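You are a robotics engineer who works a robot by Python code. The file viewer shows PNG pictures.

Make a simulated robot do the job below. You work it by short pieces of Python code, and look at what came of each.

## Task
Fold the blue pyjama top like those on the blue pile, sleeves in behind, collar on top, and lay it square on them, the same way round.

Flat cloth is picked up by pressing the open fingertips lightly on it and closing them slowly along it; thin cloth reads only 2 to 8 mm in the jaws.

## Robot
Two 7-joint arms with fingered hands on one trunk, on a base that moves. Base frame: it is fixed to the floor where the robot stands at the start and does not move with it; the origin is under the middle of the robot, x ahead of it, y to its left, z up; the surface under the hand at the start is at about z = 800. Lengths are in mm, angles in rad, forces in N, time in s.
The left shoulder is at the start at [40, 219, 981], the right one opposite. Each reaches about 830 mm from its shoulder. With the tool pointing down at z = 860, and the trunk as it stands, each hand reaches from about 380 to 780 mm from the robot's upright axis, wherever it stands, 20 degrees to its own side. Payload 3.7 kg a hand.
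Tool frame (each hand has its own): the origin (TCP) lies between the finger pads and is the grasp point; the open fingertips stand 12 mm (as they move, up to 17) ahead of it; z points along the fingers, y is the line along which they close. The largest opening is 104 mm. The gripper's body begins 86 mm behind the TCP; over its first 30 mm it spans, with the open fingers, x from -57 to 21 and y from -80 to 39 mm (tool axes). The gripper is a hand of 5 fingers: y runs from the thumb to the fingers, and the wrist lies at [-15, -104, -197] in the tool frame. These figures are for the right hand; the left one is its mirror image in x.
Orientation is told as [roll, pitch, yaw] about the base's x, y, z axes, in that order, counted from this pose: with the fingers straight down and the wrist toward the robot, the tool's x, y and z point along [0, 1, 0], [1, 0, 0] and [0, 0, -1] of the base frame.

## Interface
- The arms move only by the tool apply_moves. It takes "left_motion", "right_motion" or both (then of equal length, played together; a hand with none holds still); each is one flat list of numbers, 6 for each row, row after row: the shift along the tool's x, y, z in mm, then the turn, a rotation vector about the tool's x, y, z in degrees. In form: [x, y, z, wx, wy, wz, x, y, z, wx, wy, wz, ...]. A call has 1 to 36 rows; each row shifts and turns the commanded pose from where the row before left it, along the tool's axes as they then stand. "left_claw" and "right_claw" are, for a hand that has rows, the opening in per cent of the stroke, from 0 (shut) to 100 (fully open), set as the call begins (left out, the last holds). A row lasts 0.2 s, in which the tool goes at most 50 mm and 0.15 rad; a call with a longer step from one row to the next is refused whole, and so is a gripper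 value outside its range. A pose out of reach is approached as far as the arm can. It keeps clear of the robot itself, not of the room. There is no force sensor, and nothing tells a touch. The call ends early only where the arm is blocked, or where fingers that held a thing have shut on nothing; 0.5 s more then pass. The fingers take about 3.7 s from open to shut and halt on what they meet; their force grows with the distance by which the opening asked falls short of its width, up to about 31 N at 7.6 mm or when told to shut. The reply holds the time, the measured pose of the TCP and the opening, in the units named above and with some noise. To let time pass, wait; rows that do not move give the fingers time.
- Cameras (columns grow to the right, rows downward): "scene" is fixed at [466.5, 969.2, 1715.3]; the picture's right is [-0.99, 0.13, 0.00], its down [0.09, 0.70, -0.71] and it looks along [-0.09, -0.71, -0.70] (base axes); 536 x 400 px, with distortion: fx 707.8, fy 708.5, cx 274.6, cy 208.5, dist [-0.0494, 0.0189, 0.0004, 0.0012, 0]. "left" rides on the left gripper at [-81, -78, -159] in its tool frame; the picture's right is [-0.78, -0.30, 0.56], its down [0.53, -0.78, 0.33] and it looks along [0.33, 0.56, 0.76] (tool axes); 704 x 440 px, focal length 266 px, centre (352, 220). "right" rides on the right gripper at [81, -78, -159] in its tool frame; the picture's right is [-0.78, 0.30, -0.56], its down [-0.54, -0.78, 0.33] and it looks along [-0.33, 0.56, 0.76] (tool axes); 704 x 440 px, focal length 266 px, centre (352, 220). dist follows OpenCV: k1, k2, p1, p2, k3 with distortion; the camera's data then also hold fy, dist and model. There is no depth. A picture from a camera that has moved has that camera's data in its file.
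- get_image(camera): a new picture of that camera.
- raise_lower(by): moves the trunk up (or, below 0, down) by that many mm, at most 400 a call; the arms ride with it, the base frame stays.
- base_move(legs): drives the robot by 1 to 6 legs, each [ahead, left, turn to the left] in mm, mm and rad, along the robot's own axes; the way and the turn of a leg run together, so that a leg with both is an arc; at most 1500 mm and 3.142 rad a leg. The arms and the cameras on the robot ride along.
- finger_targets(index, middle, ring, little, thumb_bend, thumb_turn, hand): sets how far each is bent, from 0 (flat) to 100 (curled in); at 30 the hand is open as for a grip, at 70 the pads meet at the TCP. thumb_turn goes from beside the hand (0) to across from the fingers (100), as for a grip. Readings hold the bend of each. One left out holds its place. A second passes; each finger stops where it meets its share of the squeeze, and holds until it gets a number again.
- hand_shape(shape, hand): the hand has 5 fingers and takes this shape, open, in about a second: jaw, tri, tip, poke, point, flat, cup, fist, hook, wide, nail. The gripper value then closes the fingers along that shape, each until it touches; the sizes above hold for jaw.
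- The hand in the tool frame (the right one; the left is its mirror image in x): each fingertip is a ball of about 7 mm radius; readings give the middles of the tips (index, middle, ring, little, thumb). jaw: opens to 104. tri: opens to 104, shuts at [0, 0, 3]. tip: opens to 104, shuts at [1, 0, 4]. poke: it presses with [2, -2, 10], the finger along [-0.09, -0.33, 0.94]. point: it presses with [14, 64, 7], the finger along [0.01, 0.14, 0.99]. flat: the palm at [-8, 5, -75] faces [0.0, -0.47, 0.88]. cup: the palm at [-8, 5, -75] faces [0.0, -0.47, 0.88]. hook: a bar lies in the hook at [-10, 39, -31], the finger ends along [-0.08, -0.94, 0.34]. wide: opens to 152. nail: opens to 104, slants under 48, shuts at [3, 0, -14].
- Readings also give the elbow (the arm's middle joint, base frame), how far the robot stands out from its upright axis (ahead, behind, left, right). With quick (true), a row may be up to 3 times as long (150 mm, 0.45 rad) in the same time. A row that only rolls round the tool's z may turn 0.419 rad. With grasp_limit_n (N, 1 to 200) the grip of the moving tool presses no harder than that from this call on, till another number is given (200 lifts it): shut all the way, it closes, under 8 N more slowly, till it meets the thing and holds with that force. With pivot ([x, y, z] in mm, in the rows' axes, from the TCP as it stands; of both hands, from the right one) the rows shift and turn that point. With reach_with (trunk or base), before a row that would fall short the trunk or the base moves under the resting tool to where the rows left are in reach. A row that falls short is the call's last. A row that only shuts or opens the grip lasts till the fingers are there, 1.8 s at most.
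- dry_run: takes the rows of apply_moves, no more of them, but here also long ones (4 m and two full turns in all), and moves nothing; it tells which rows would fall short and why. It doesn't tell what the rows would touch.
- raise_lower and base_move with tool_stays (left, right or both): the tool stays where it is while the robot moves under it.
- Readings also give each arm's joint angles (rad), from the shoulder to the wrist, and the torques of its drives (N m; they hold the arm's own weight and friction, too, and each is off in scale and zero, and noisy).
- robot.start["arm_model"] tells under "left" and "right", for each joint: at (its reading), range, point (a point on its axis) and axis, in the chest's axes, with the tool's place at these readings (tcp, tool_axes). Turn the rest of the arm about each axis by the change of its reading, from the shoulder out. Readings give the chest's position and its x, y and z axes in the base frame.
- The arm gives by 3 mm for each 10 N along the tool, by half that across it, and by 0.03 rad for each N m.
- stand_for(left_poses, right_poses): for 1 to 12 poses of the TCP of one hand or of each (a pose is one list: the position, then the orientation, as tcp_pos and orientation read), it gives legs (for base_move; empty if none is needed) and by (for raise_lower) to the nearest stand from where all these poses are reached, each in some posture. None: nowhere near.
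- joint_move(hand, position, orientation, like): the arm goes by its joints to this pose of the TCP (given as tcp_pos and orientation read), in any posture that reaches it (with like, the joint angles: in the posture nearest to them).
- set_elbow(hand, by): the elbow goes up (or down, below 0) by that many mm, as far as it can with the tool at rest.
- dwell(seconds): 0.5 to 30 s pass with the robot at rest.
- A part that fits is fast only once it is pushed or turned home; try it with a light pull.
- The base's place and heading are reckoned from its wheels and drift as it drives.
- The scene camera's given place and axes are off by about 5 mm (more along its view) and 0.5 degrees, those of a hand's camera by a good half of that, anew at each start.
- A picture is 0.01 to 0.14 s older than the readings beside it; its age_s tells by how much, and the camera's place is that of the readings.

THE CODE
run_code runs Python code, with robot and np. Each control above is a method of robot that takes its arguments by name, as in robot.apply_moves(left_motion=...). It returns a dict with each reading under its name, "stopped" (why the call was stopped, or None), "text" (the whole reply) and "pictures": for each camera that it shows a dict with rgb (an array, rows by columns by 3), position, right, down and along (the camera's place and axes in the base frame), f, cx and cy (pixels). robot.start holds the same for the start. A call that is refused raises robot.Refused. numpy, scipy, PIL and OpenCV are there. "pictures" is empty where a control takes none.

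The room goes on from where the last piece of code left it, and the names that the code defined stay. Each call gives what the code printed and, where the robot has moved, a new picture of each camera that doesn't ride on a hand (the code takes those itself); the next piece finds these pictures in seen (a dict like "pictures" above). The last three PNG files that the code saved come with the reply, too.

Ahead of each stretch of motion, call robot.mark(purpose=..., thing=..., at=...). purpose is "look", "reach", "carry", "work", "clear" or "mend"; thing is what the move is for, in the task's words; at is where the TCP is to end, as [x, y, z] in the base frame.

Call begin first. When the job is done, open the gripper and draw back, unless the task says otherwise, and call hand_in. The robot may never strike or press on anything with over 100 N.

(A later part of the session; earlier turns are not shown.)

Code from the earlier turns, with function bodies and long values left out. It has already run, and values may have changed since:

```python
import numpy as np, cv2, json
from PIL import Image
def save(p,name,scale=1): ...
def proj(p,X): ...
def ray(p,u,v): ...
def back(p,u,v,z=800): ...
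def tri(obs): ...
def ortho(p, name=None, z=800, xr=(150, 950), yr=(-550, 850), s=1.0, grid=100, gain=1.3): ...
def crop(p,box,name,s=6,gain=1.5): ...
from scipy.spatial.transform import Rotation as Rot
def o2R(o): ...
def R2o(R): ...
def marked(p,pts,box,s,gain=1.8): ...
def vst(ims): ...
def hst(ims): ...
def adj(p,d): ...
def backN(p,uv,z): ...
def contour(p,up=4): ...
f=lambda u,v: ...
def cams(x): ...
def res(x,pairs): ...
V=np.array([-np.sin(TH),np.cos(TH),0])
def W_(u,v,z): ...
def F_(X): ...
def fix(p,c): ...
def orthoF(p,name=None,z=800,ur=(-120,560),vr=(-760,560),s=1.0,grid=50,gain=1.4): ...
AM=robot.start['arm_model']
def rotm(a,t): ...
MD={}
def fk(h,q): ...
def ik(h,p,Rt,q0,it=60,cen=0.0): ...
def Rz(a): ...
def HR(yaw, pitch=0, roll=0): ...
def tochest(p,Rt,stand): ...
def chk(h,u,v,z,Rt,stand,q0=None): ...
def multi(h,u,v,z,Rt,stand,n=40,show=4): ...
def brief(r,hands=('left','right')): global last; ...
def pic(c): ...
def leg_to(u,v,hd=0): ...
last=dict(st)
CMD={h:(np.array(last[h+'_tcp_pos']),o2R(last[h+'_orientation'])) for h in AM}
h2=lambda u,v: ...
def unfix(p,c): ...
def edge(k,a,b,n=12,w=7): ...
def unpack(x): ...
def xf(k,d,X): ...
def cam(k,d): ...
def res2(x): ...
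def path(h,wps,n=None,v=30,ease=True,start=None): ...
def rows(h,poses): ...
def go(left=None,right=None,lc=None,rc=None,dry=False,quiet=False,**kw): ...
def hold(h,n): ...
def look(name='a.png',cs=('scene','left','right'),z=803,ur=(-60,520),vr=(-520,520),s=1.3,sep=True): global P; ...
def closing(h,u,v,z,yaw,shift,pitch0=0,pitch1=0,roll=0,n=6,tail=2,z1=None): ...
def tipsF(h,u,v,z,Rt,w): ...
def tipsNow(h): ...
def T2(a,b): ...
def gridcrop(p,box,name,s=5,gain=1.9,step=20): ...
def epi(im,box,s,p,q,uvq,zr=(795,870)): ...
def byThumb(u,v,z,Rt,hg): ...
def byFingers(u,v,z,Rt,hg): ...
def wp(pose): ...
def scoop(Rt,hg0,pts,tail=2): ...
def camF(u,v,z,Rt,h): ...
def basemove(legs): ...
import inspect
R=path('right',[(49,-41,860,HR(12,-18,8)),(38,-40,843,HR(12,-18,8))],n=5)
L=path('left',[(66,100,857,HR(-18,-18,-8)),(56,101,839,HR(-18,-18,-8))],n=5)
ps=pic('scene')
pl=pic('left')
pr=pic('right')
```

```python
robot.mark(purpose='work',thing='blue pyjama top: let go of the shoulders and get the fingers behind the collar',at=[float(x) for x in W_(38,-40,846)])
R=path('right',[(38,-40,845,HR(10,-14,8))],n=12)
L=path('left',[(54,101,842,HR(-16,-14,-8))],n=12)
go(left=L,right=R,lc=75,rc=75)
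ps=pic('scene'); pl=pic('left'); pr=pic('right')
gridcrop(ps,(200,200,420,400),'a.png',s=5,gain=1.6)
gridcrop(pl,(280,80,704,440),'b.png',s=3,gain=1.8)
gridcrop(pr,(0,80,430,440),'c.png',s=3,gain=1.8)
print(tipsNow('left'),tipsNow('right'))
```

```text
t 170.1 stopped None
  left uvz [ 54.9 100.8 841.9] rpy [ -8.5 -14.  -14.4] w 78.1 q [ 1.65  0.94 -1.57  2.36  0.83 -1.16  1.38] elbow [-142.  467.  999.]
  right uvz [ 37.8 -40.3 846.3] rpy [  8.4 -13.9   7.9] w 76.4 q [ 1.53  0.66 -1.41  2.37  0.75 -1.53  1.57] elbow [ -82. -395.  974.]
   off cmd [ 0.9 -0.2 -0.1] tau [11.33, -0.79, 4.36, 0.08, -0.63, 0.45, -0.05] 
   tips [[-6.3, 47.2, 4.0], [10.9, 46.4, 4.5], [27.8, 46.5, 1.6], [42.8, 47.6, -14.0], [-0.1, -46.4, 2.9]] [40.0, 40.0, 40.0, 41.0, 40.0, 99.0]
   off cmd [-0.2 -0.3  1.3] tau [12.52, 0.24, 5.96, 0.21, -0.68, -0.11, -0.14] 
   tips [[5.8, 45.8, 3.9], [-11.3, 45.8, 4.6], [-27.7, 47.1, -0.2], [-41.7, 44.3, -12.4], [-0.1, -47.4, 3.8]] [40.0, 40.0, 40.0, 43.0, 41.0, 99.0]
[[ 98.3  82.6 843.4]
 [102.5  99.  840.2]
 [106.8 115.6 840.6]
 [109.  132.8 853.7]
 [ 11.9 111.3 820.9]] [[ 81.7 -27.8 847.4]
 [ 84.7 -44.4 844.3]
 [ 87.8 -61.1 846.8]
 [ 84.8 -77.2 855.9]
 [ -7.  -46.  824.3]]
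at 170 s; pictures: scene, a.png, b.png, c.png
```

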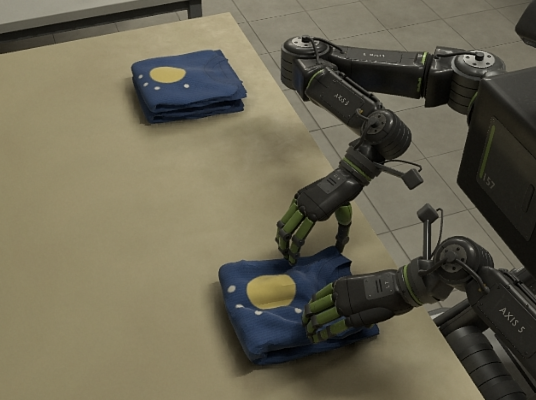

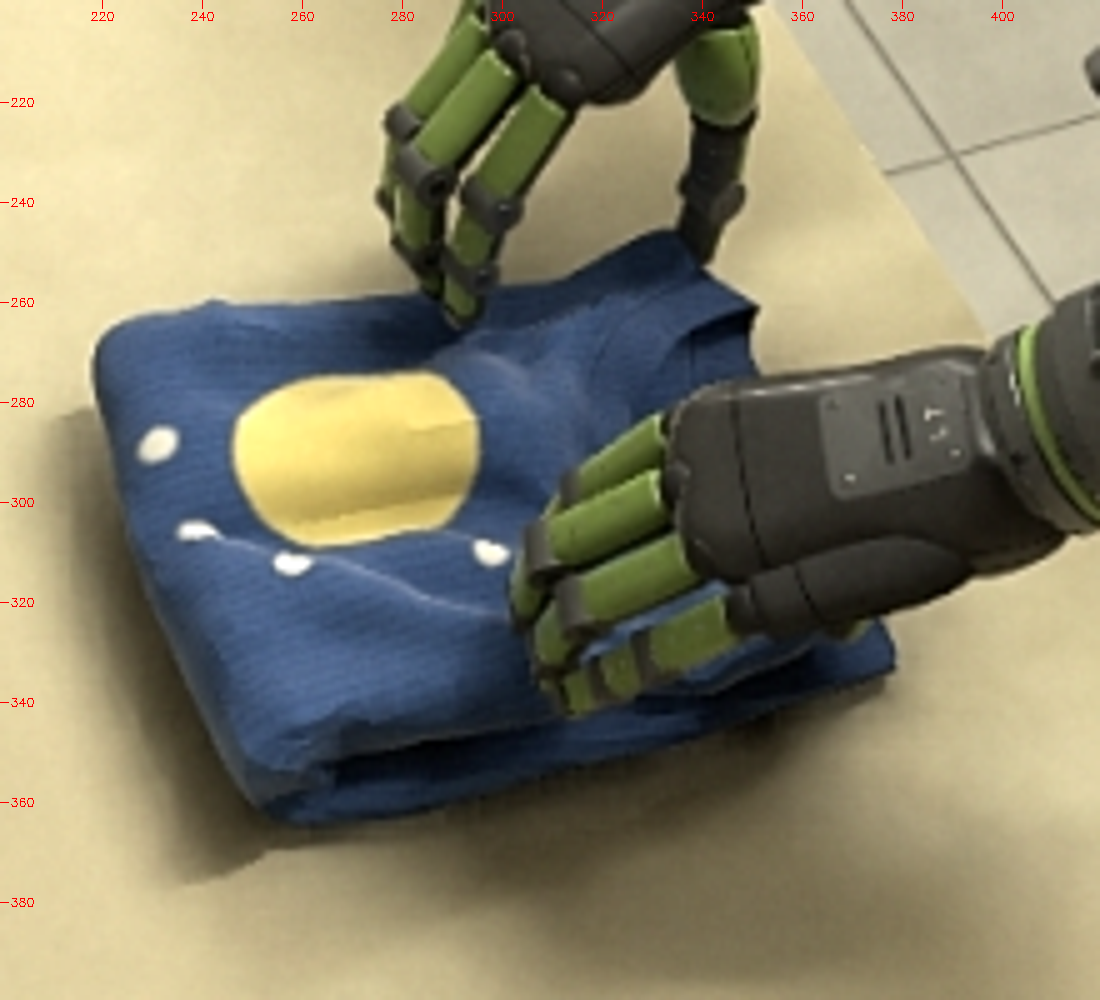

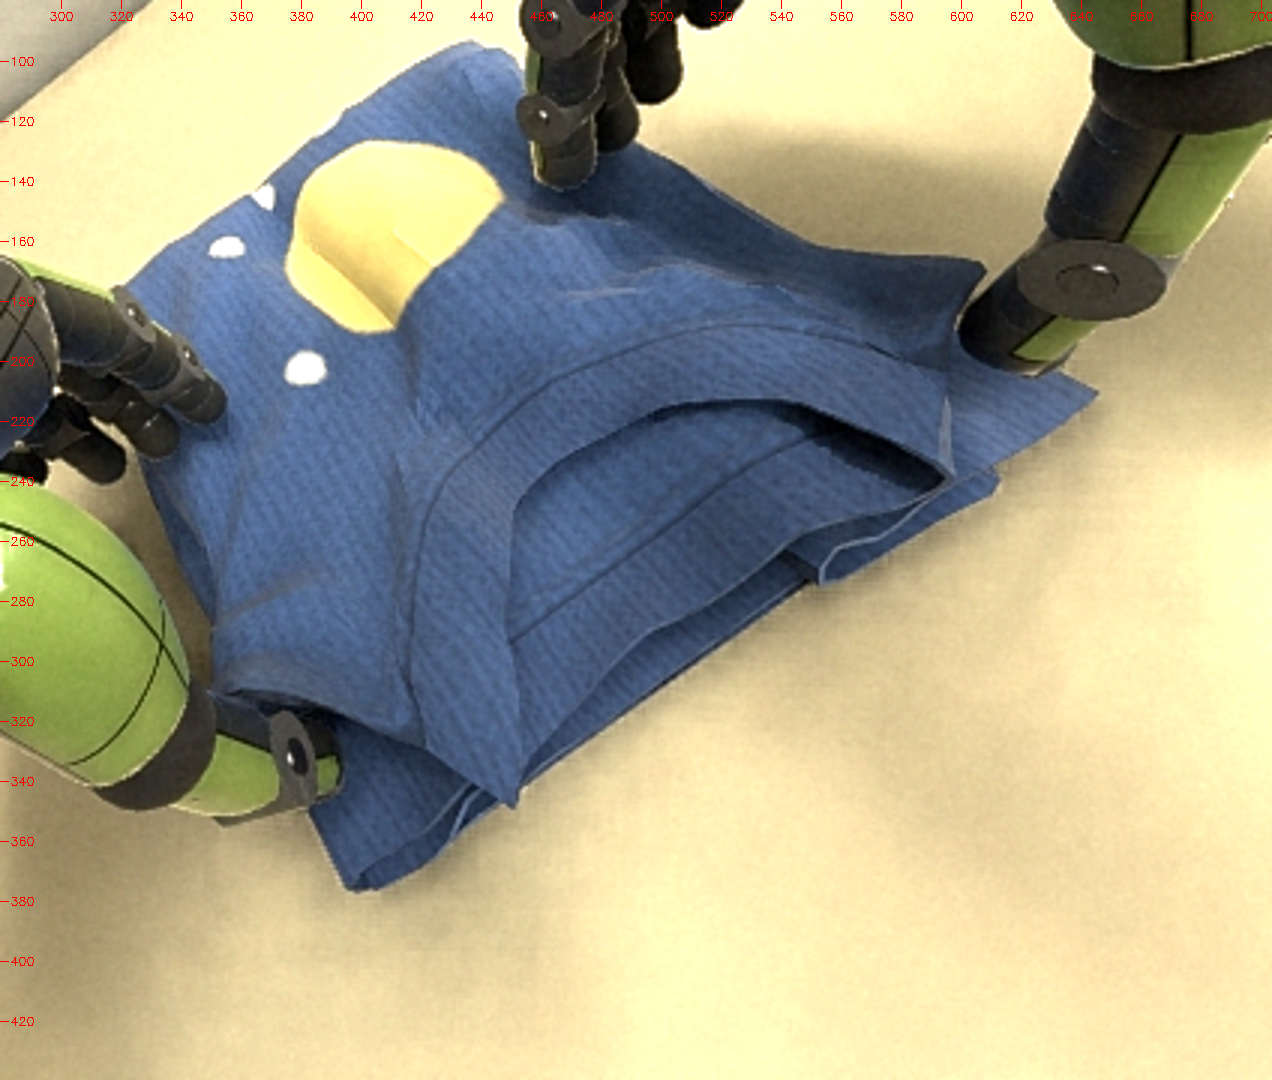

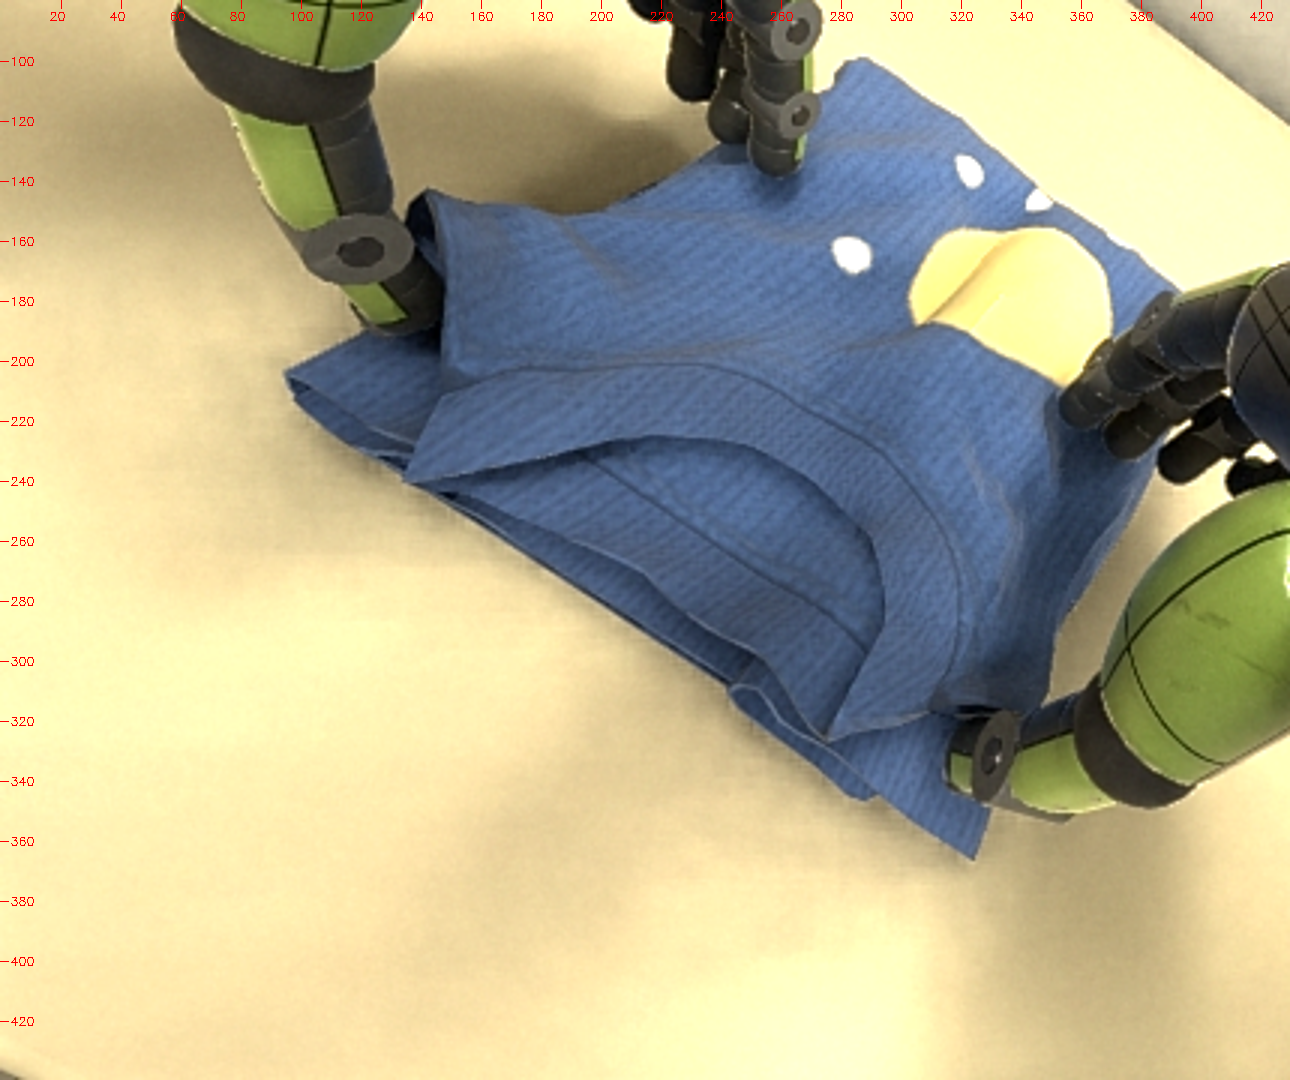

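```python
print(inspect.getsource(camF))
print({h:MD[h]['rg'].round(2).tolist() for h in MD})
def RV(Rt,deg):
    # extra pitch about the top's v axis (+ = fingers side lower)
    return rotm(V,np.radians(deg))@Rt
print(np.round(RV(HR(0,0,0),-30)-HR(0,-30,0),3))
for su in (-560,-620,-680):
  for zt in (980,900):
    st=(su,25,0,zt); print('--- stand',st)
    for h,s,v0 in (('left',-1,100),('right',1,-38)):
        q=np.array(last[h+'_joint angles'])
        G=HR(-3+12*s,-80,0)
        for (u,z,Rt) in [(40,845,RV(G,66)),(-112,812,G),(60,1040,RV(G,45)),(195,1070,RV(G,45)),(40,865,RV(G,25))]:
            print(chk(h,u,v0,z,Rt,st,q))
```

```text
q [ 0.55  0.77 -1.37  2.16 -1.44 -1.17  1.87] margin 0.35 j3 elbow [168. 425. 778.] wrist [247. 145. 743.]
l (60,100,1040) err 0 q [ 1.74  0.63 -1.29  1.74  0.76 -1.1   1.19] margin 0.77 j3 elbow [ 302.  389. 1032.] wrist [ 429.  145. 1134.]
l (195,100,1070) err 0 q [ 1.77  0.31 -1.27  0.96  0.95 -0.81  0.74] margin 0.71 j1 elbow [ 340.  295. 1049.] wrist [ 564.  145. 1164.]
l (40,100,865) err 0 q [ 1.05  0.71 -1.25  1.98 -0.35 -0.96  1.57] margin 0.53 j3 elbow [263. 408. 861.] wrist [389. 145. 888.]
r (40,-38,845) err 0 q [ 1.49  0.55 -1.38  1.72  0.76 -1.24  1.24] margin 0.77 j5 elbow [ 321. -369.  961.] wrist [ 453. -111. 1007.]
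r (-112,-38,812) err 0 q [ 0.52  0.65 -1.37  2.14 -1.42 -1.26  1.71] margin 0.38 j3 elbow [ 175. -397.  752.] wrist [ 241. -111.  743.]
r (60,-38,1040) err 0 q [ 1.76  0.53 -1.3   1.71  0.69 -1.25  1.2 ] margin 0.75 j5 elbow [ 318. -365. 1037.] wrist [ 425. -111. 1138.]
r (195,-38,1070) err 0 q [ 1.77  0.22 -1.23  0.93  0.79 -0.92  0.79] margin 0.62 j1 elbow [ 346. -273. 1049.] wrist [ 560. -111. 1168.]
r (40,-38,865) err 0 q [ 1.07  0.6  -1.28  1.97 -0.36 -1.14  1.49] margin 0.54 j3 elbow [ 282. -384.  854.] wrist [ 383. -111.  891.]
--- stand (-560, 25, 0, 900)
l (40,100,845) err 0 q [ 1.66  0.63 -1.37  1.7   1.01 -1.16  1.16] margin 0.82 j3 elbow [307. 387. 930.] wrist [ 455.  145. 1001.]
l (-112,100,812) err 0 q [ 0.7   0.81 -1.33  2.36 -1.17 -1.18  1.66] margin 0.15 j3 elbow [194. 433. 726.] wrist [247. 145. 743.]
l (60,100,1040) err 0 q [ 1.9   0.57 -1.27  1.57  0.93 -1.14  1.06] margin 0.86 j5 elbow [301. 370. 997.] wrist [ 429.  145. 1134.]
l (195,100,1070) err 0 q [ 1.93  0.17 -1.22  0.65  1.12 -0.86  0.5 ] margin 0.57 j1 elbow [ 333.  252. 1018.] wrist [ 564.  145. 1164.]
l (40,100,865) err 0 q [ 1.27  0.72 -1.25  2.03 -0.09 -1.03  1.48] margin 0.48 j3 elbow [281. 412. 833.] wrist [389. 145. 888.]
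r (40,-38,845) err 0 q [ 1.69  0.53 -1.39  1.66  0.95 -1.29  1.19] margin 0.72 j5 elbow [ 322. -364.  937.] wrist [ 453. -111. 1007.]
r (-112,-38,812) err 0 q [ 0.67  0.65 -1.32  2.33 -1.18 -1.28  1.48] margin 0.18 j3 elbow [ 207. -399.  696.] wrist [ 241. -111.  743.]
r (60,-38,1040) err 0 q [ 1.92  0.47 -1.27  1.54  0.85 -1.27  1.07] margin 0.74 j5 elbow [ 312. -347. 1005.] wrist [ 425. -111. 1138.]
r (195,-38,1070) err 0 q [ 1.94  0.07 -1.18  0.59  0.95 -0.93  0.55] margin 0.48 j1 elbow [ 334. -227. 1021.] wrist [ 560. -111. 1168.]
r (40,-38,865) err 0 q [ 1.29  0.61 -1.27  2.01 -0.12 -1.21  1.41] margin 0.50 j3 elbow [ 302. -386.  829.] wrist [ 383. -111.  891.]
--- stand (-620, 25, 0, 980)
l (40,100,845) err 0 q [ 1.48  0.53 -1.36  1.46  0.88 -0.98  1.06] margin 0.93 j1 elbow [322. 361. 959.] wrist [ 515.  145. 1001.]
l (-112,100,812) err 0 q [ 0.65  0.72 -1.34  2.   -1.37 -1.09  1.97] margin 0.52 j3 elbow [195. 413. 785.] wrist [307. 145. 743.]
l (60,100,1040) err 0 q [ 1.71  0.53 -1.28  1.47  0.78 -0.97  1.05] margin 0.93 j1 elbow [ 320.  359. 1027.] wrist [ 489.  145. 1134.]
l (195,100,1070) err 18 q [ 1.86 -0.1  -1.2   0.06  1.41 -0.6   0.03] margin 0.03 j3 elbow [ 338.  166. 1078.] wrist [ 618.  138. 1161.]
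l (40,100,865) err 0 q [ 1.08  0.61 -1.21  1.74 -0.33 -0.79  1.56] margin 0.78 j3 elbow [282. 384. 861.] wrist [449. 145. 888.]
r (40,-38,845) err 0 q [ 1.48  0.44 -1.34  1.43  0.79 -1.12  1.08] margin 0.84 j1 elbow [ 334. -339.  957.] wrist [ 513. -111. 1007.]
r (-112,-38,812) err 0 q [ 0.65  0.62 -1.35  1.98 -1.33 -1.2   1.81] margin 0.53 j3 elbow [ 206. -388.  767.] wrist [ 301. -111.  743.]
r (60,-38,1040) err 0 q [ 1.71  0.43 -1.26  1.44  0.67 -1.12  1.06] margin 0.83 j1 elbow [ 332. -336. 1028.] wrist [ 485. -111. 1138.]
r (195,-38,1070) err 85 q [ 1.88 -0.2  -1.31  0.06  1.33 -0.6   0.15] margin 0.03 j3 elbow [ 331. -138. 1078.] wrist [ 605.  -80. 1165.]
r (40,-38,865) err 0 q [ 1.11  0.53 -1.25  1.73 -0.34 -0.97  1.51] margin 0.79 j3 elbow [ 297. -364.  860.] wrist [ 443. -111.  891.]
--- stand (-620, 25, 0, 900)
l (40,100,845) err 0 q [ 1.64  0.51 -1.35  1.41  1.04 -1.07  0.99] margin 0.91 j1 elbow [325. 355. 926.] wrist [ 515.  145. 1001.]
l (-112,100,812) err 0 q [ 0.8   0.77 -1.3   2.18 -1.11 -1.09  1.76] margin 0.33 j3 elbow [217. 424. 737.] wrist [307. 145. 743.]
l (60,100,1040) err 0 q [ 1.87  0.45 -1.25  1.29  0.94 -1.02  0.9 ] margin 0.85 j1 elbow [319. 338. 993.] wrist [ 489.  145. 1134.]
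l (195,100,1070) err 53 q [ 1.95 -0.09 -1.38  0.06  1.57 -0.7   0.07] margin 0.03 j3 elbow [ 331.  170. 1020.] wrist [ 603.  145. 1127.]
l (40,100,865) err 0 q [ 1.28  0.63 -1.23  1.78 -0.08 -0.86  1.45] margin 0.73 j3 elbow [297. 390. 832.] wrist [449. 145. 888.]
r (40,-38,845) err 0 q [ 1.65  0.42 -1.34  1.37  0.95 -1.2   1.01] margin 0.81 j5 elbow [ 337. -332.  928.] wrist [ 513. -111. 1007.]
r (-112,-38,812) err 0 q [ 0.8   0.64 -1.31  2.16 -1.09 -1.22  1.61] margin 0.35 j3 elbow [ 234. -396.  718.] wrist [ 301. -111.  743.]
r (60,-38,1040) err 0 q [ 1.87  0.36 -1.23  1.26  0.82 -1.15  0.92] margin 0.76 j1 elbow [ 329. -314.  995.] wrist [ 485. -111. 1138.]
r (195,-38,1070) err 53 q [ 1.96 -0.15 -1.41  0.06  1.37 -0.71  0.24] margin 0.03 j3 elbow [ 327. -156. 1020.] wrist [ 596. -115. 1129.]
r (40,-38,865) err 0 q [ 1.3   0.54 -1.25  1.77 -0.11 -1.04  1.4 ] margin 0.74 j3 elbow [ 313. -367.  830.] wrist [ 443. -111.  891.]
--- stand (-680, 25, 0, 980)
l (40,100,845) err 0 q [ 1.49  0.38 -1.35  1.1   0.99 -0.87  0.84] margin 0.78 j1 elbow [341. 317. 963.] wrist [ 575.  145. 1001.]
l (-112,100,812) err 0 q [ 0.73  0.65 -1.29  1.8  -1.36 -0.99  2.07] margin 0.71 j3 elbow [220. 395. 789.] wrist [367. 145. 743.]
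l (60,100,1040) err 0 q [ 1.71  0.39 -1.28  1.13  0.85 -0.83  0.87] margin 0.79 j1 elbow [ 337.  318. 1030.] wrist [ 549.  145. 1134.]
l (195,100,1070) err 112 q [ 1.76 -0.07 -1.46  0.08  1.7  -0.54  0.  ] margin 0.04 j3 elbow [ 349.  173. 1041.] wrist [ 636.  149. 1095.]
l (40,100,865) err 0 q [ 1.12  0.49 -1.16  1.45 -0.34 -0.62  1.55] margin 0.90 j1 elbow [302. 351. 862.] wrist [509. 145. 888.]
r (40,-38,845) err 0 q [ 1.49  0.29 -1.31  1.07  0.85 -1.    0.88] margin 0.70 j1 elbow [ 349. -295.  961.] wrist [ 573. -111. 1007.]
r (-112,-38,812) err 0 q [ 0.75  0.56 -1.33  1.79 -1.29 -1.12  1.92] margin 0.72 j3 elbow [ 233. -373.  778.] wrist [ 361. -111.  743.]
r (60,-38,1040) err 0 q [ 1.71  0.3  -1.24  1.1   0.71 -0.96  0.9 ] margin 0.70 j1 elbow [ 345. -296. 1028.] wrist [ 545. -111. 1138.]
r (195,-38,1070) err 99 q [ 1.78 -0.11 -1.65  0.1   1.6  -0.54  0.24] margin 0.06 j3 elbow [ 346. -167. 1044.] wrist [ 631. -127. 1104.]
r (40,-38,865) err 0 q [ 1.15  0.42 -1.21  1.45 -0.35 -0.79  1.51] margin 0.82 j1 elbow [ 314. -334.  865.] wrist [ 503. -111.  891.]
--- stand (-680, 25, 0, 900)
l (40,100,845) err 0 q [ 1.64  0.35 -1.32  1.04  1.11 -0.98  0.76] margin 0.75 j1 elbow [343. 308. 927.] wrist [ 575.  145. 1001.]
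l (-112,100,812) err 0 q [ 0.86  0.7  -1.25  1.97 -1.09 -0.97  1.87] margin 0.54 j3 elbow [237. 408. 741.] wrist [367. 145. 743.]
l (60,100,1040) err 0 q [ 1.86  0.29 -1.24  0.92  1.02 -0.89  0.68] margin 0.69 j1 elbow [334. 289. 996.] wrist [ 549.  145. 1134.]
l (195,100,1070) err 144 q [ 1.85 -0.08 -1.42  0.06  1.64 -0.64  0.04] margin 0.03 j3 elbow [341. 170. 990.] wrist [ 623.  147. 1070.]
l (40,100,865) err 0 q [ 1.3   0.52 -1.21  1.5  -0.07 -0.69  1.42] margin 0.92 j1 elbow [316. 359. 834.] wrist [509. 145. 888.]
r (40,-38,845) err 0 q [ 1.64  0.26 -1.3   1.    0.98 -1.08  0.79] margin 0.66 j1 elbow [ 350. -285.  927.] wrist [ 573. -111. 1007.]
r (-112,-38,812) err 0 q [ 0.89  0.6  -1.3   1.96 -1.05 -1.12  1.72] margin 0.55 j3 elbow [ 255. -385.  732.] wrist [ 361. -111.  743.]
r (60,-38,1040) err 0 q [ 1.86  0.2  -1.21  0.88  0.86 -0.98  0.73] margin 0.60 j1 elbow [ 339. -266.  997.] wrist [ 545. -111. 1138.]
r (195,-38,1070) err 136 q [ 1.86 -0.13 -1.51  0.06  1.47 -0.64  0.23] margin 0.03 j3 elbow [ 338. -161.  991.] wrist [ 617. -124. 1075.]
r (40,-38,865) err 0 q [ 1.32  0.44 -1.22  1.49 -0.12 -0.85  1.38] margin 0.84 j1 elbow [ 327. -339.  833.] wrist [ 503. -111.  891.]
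at 170 s; pictures: none, as the robot has not moved
```

```python
for px in [(535,0),(500,10),(400,0),(300,0),(230,0),(535,100),(440,180),(530,290),(440,305)]:
    print(px,F_(back(ps,*px,0)).round())
# collar tips, shoulder corners, hem corners
def T(*obs):
    X,e=tri(obs); return F_(X).round(1),e
print('collar tip L',T((pl,451,348),(pr,135,240)))
print('collar tip R',T((pl,597,238),(pr,277,326)))
print('hem L',T((pl,396,376),(pr,95,205)))
print('hem R',T((pl,645,211),(pr,324,366)))
print('neck L',T((pl,418,325),(pr,148,210)))
print('neck R',T((pl,592,205),(pr,311,316)))
print('shoulder L',T((pl,352,310),(pr,142,143)))
print('shoulder R',T((pl,607,168),(pr,349,315)))
print('star1',T((pl,381,202),(pr,283,164),(ps,297.7,310)))
print('star2',T((pl,355,162),(pr,323,136),(ps,258,312)))
print('star3',T((pl,367,145),(pr,346,146),(ps,238.5,305.7)))
print('fold corner R',T((pl,440,95),(ps,220,267)))
print('fold corner L',T((pr,284,100),(ps,250,352)))
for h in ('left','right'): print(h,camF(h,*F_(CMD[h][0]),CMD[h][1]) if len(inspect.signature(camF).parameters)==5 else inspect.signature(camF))
```

```text
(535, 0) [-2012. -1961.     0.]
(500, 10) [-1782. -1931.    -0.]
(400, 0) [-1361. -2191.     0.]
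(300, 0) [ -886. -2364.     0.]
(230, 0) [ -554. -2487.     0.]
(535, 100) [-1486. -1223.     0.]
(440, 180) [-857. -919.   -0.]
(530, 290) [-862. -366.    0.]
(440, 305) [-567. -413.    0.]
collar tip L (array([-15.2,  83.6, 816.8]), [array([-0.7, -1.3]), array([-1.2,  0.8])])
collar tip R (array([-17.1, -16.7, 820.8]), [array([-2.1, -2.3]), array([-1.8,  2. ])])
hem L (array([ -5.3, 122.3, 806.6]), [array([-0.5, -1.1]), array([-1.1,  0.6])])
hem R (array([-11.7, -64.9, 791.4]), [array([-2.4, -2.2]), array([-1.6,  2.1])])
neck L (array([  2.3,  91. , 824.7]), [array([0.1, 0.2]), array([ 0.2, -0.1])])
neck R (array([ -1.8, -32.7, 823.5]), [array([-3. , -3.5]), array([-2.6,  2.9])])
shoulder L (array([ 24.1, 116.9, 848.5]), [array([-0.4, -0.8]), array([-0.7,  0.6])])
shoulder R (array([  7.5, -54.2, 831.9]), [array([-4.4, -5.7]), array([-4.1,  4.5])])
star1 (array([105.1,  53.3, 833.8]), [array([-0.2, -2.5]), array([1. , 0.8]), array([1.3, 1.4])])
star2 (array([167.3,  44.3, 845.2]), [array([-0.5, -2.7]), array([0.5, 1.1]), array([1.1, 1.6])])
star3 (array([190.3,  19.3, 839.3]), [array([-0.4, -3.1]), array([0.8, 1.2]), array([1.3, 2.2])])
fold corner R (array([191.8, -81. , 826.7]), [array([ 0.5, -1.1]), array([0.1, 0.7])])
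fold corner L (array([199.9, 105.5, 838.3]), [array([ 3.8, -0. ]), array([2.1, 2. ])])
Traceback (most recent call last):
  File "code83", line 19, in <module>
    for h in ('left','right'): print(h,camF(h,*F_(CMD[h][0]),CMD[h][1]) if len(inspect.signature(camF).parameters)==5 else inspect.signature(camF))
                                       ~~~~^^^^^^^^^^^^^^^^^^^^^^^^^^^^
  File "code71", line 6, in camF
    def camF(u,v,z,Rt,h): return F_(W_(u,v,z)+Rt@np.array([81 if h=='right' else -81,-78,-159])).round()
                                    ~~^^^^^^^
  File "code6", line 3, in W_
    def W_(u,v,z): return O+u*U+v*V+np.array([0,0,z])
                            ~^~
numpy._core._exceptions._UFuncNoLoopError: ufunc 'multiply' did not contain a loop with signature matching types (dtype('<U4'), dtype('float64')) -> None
at 170 s; pictures: none, as the robot has not moved
```

```python
def basemove(legs,**kw):
    old={h:(np.array(last[h+'_tcp_pos']),o2R(last[h+'_orientation'])) for h in AM}
    r=robot.base_move(legs=legs,**kw); brief(r); print(r['robot x, y, heading'],F_(np.array(r['chest position'])).round())
    A=np.array([old[h][0] for h in AM]); B=np.array([r[h+'_tcp_pos'] for h in AM])
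    da=np.mean([Rot.from_matrix(o2R(r[h+'_orientation'])@old[h][1].T).as_rotvec()[2] for h in AM]); Rd=rotm([0,0,1],da)
    t=B.mean(0)-Rd@A.mean(0); t[2]=0
    for h in AM: CMD[h]=(Rd@CMD[h][0]+t,Rd@CMD[h][1])
    return r
pre={'left':pl,'right':pr,'scene':ps}
robot.mark(purpose='reach',thing='blue pyjama top: make room to take its open end at the table edge',at=[float(x) for x in last['right_tcp_pos']])
r=basemove([[-182,0,0]],tool_stays='both')
print(r['text'][:300])
for h in AM: print(h,(F_(np.array(r[h+'_tcp_pos']))-F_(CMD[h][0])).round(1),np.degrees(Rot.from_matrix(o2R(r[h+'_orientation'])@CMD[h][1].T).as_rotvec()).round(2))
ps=pic('scene'); pl=pic('left'); pr=pic('right')
gridcrop(pl,(280,80,704,440),'b.png',s=3,gain=1.8)
gridcrop(pr,(0,80,430,440),'c.png',s=3,gain=1.8)
```

```text
t 174.5 stopped None
  left uvz [ 52.8 100.8 842. ] rpy [ -8.2 -13.9 -14. ] w 78.1 q [ 1.64  0.67 -1.59  1.62  1.05 -0.86  0.95] elbow [-269.  404.  998.]
  right uvz [ 35.6 -41.3 846.1] rpy [  8.4 -13.7   7.9] w 76.4 q [ 1.52  0.53 -1.41  1.67  0.84 -1.14  1.14] elbow [-247. -359.  969.]
[-317.4, 107.3, 0.212] [-567.    3.  979.]
t: 174.5
left_tcp_pos: [270.6, 336.2, 842.0]
left_orientation: [-0.143, -0.243, -0.03]
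left_width: 78.1
left_shape: jaw
left_bend: [40.0, 40.0, 40.0, 41.0, 40.0, 99.0]
left_fingertips: [[-6.3, 47.2, 4.0], [10.9, 46.4, 4.5], [27.8, 46.5, 1.6], [42.8, 47.6, -14.0], [-0.1, -46.4, 2.9]]
left_joint angle
left [1.3 0.3 0. ] [ 0.05 -0.06 -0.26]
right [-0.5 -0.7  1.1] [ 0.11  0.22 -0.31]
at 175 s; pictures: scene, b.png, c.png
```

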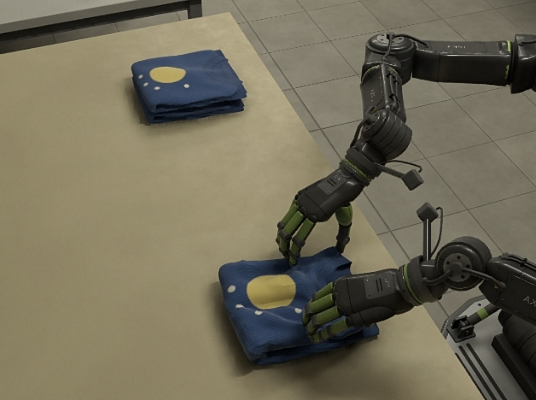

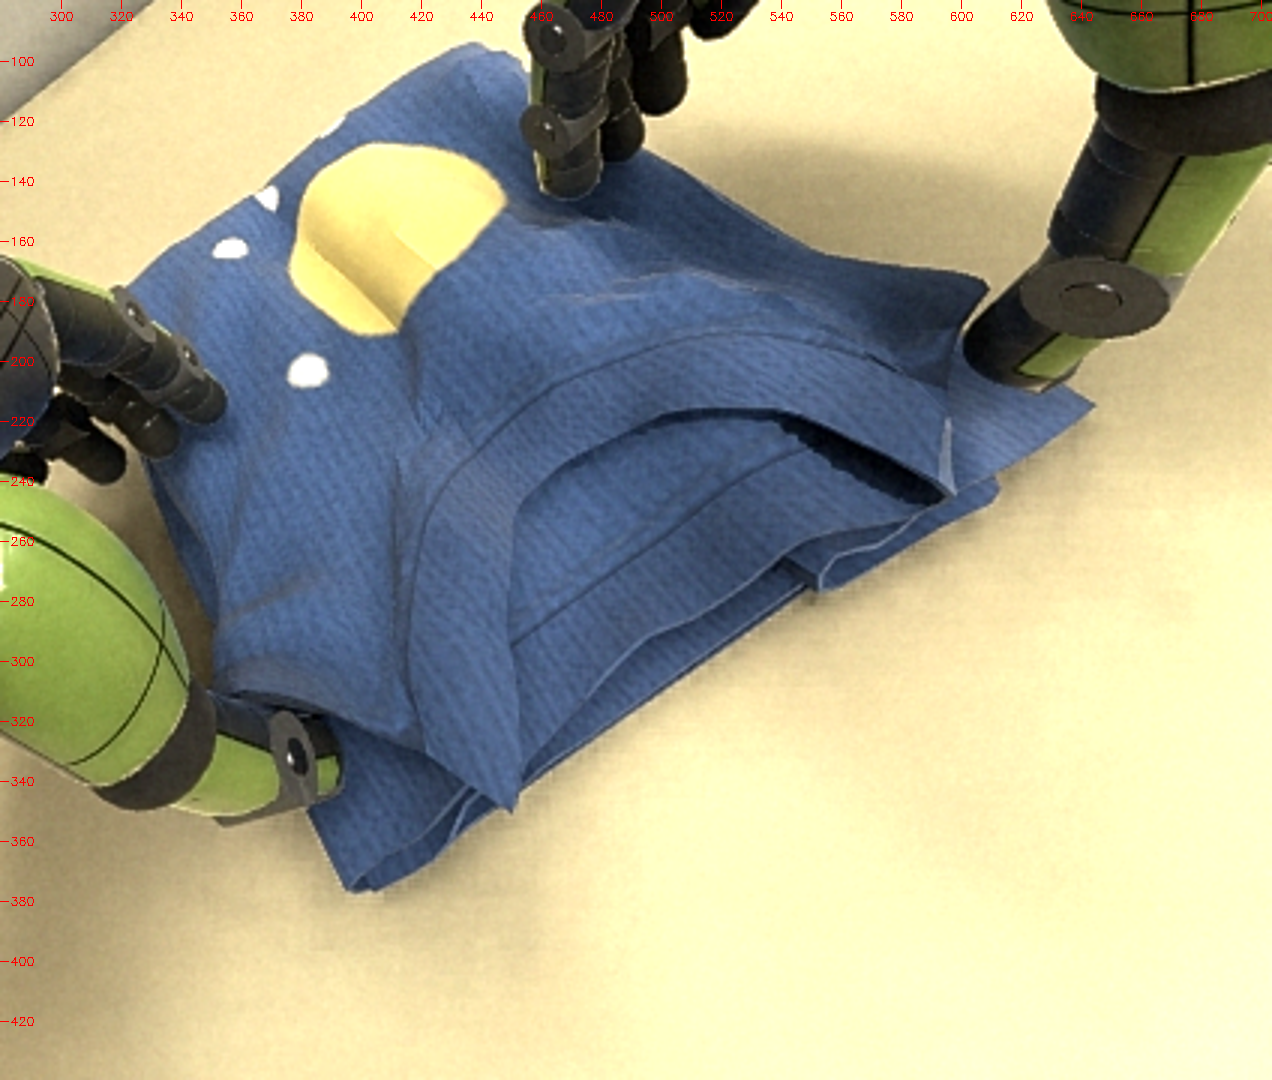

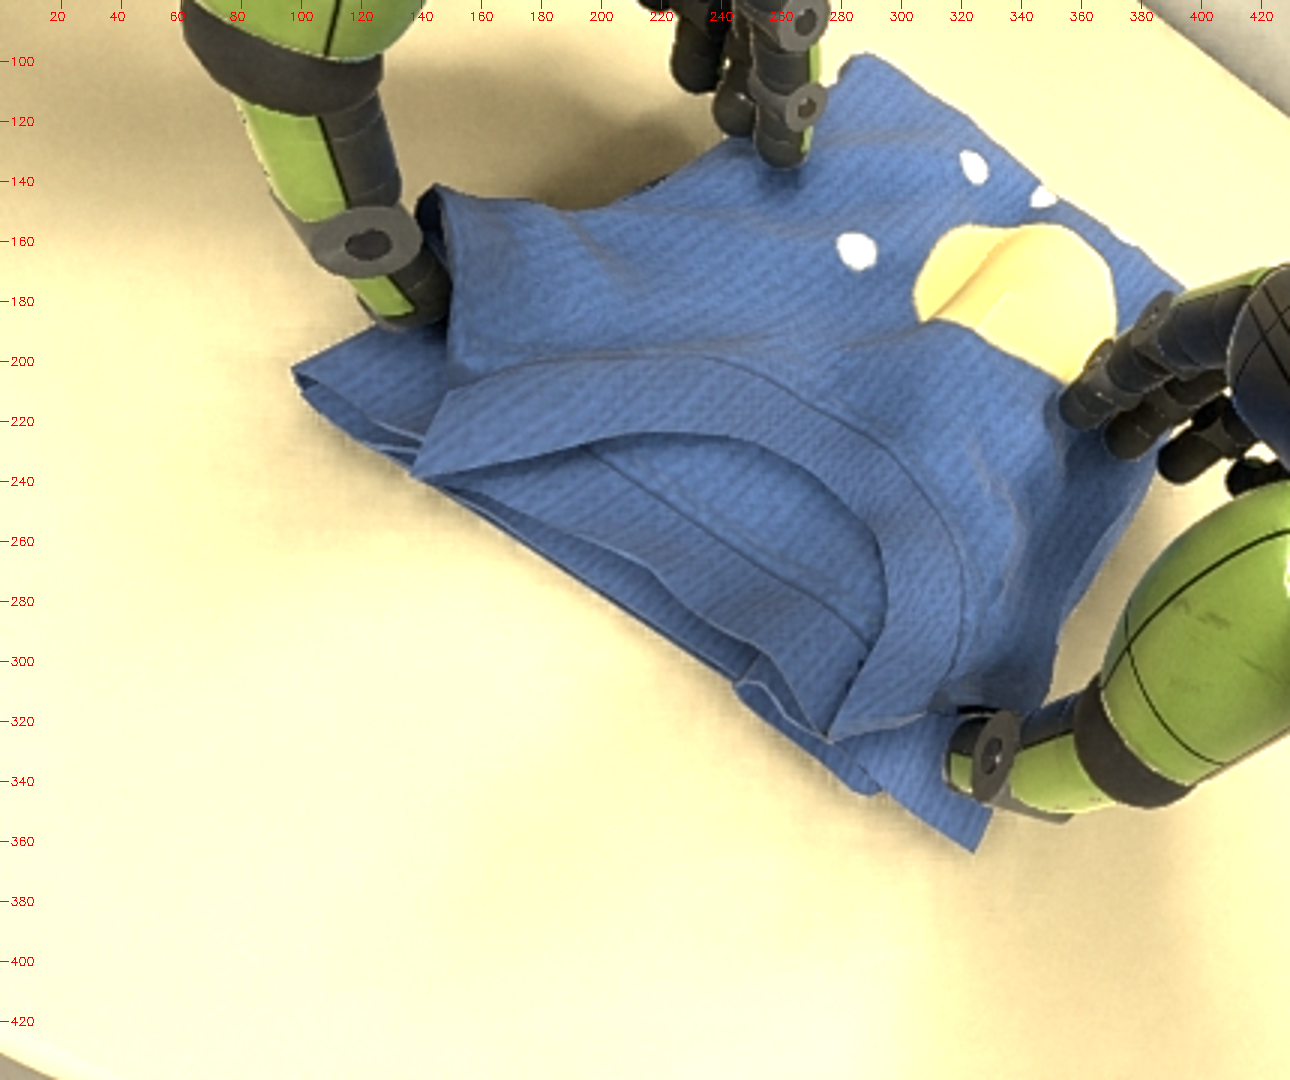

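```python
def onFingers(h,u,v,zb,Rt,hg=59):
    # pose that puts the point between index and middle tips at (u,v) and the lowest of three tips at zb
    s=1 if h=='right' else -1
    Tt=np.array([[6*s,hg,3.3],[-11*s,hg,4.2],[-28*s,hg+1,0.2]])@Rt.T
    p=W_(u,v,0)-Tt[:2].mean(0); p[2]=zb+7-Tt[:,2].min(); return (p,Rt)
def camgap(L,R): return np.array([np.linalg.norm((a[0]+a[1]@np.array([-81,-78,-159]))-(b[0]+b[1]@np.array([81,-78,-159]))) for a,b in zip(L,R)]).round()
print('gap now',camgap([CMD['left']],[CMD['right']]))
RL0=HR(-12,3,-9); RR0=HR(10,3,9)
L=path('left',[wp(onFingers('left',65,96,832,HR(-13,-2,-9))),wp(onFingers('left',61,96,807,RL0))],n=9)
R=path('right',[wp(onFingers('right',58,-42,835,HR(9,-2,9))),wp(onFingers('right',54,-42,811,RR0))],n=9)
print(camgap(L,R))
for a,b in zip(L,R): print(tipsF('left',*wp(a),104)[[0,1,4]].tolist(),tipsF('right',*wp(b),104)[[0,1,4]].tolist())
go(left=L,right=R,dry=True)
```

```text
gap now [74.]
[75. 76. 78. 79. 80. 79. 79. 78. 78.]
[[100.8, 81.4, 845.1], [105.3, 97.6, 842.7], [-10.1, 114.5, 818.8]] [[88.0, -26.7, 848.1], [91.0, -43.2, 845.7], [-25.4, -49.4, 821.8]]
[[93.5, 82.7, 843.9], [97.9, 98.9, 841.5], [-18.0, 115.7, 820.4]] [[81.9, -27.9, 846.9], [84.9, -44.5, 844.4], [-32.1, -50.8, 823.5]]
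[[84.0, 84.4, 842.1], [88.3, 100.7, 839.6], [-28.3, 117.2, 822.7]] [[74.0, -29.5, 845.0], [76.9, -46.0, 842.5], [-40.7, -52.6, 825.8]]
[[74.2, 86.1, 839.6], [78.3, 102.4, 837.0], [-39.0, 118.7, 825.4]] [[65.8, -31.2, 842.5], [68.6, -47.8, 839.9], [-49.7, -54.6, 828.6]]
[[66.5, 87.3, 836.8], [70.4, 103.7, 834.2], [-47.4, 119.6, 828.4]] [[59.3, -32.8, 839.6], [62.0, -49.4, 837.0], [-56.6, -56.5, 831.5]]
[[62.6, 87.8, 833.9], [66.3, 104.1, 831.2], [-51.7, 119.7, 830.7]] [[55.9, -33.7, 836.4], [58.6, -50.3, 833.8], [-60.2, -58.1, 833.7]]
[[60.5, 87.9, 825.1], [64.2, 104.2, 822.5], [-53.8, 119.6, 826.2]] [[53.9, -33.8, 827.9], [56.7, -50.4, 825.3], [-61.9, -59.6, 829.2]]
[[59.5, 87.8, 816.2], [63.1, 104.2, 813.6], [-54.8, 119.4, 820.2]] [[52.9, -33.8, 819.7], [55.8, -50.3, 817.0], [-62.6, -60.6, 823.8]]
[[59.2, 87.7, 809.7], [62.7, 104.1, 807.0], [-55.0, 119.2, 815.7]] [[52.5, -33.7, 813.7], [55.4, -50.2, 811.0], [-62.8, -61.1, 819.7]]
9 {'left': (np.float64(10.3), np.float64(0.049)), 'right': (np.float64(8.7), np.float64(0.05))} every row is in reach
left fingertips at the last pose, as now bent (base frame): [[269.0, 325.0, 818.0], [268.0, 342.0, 815.0], [268.0, 359.0, 816.0], [271.0, 377.0, 828.0], [175.0, 332.0, 823.0]]
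right fingertips at the last pose, as now bent (base frame): [[286.0, 199.0, 823.0], [293.0, 183.0, 820.0], [300.0, 168.0, 821.0], [304.0, 152.0, 832.0], [203.0, 158.0, 828.0]]
at 175 s; pictures: scene
```

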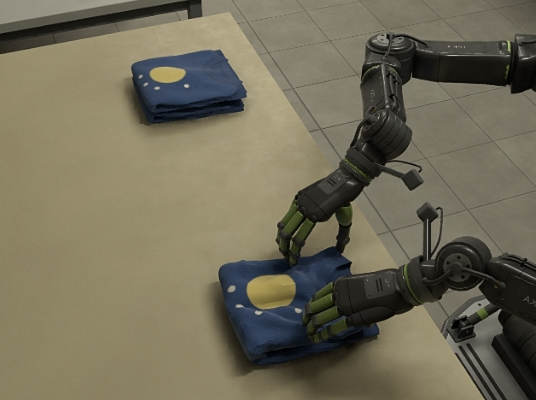

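```python
robot.mark(purpose='reach',thing='blue pyjama top: fingertips on it near its open end',at=[float(x) for x in R[-1][0]])
go(left=L,right=R,lc=100,rc=100)
ps=pic('scene'); pl=pic('left'); pr=pic('right')
gridcrop(ps,(200,200,440,400),'a.png',s=4,gain=1.6)
gridcrop(pl,(260,40,704,440),'b.png',s=3,gain=1.8)
gridcrop(pr,(0,40,450,440),'c.png',s=3,gain=1.8)
print(tipsNow('left'),tipsNow('right'))
```

```text
t 176.8 stopped None
  left uvz [  4.7 106.9 823. ] rpy [ -9.    2.7 -12.8] w 97.4 q [ 1.67  0.65 -1.58  1.6   1.32 -1.09  0.86] elbow [-267.  399. 1006.]
  right uvz [ -5.  -51.3 828.3] rpy [ 9.2  3.2 10.1] w 103.6 q [ 1.54  0.52 -1.37  1.61  1.16 -1.28  0.98] elbow [-245. -358.  974.]
   off cmd [1.4 0.  0.1] tau [15.58, 0.04, 5.06, -0.01, -0.22, 0.64, -0.06] 
   tips [[-5.6, 57.0, 3.6], [10.8, 59.1, 3.4], [28.1, 59.9, -0.5], [42.7, 57.0, -19.0], [-0.3, -59.8, 0.6]] [31.0, 30.0, 30.0, 30.0, 34.0, 97.0]
   off cmd [-1.  -0.5  1.4] tau [15.56, 0.6, 6.43, 1.38, -0.25, 0.27, -0.07] 
   tips [[7.2, 58.0, 3.7], [-11.3, 58.9, 4.3], [-27.7, 60.4, 0.3], [-41.4, 54.1, -17.1], [0.3, -59.2, 2.3]] [30.0, 30.0, 30.0, 34.0, 30.0, 97.0]
[[ 58.7  88.4 810.6]
 [ 64.3 103.8 808.2]
 [ 69.  120.8 809.3]
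 [ 70.7 138.2 825.4]
 [-53.7 119.7 818.3]] [[ 50.5 -33.6 815.6]
 [ 54.4 -51.3 812. ]
 [ 58.9 -67.6 813.2]
 [ 56.3 -84.7 828.5]
 [-63.5 -61.  822.4]]
at 178 s; pictures: scene, a.png, b.png, c.png
```

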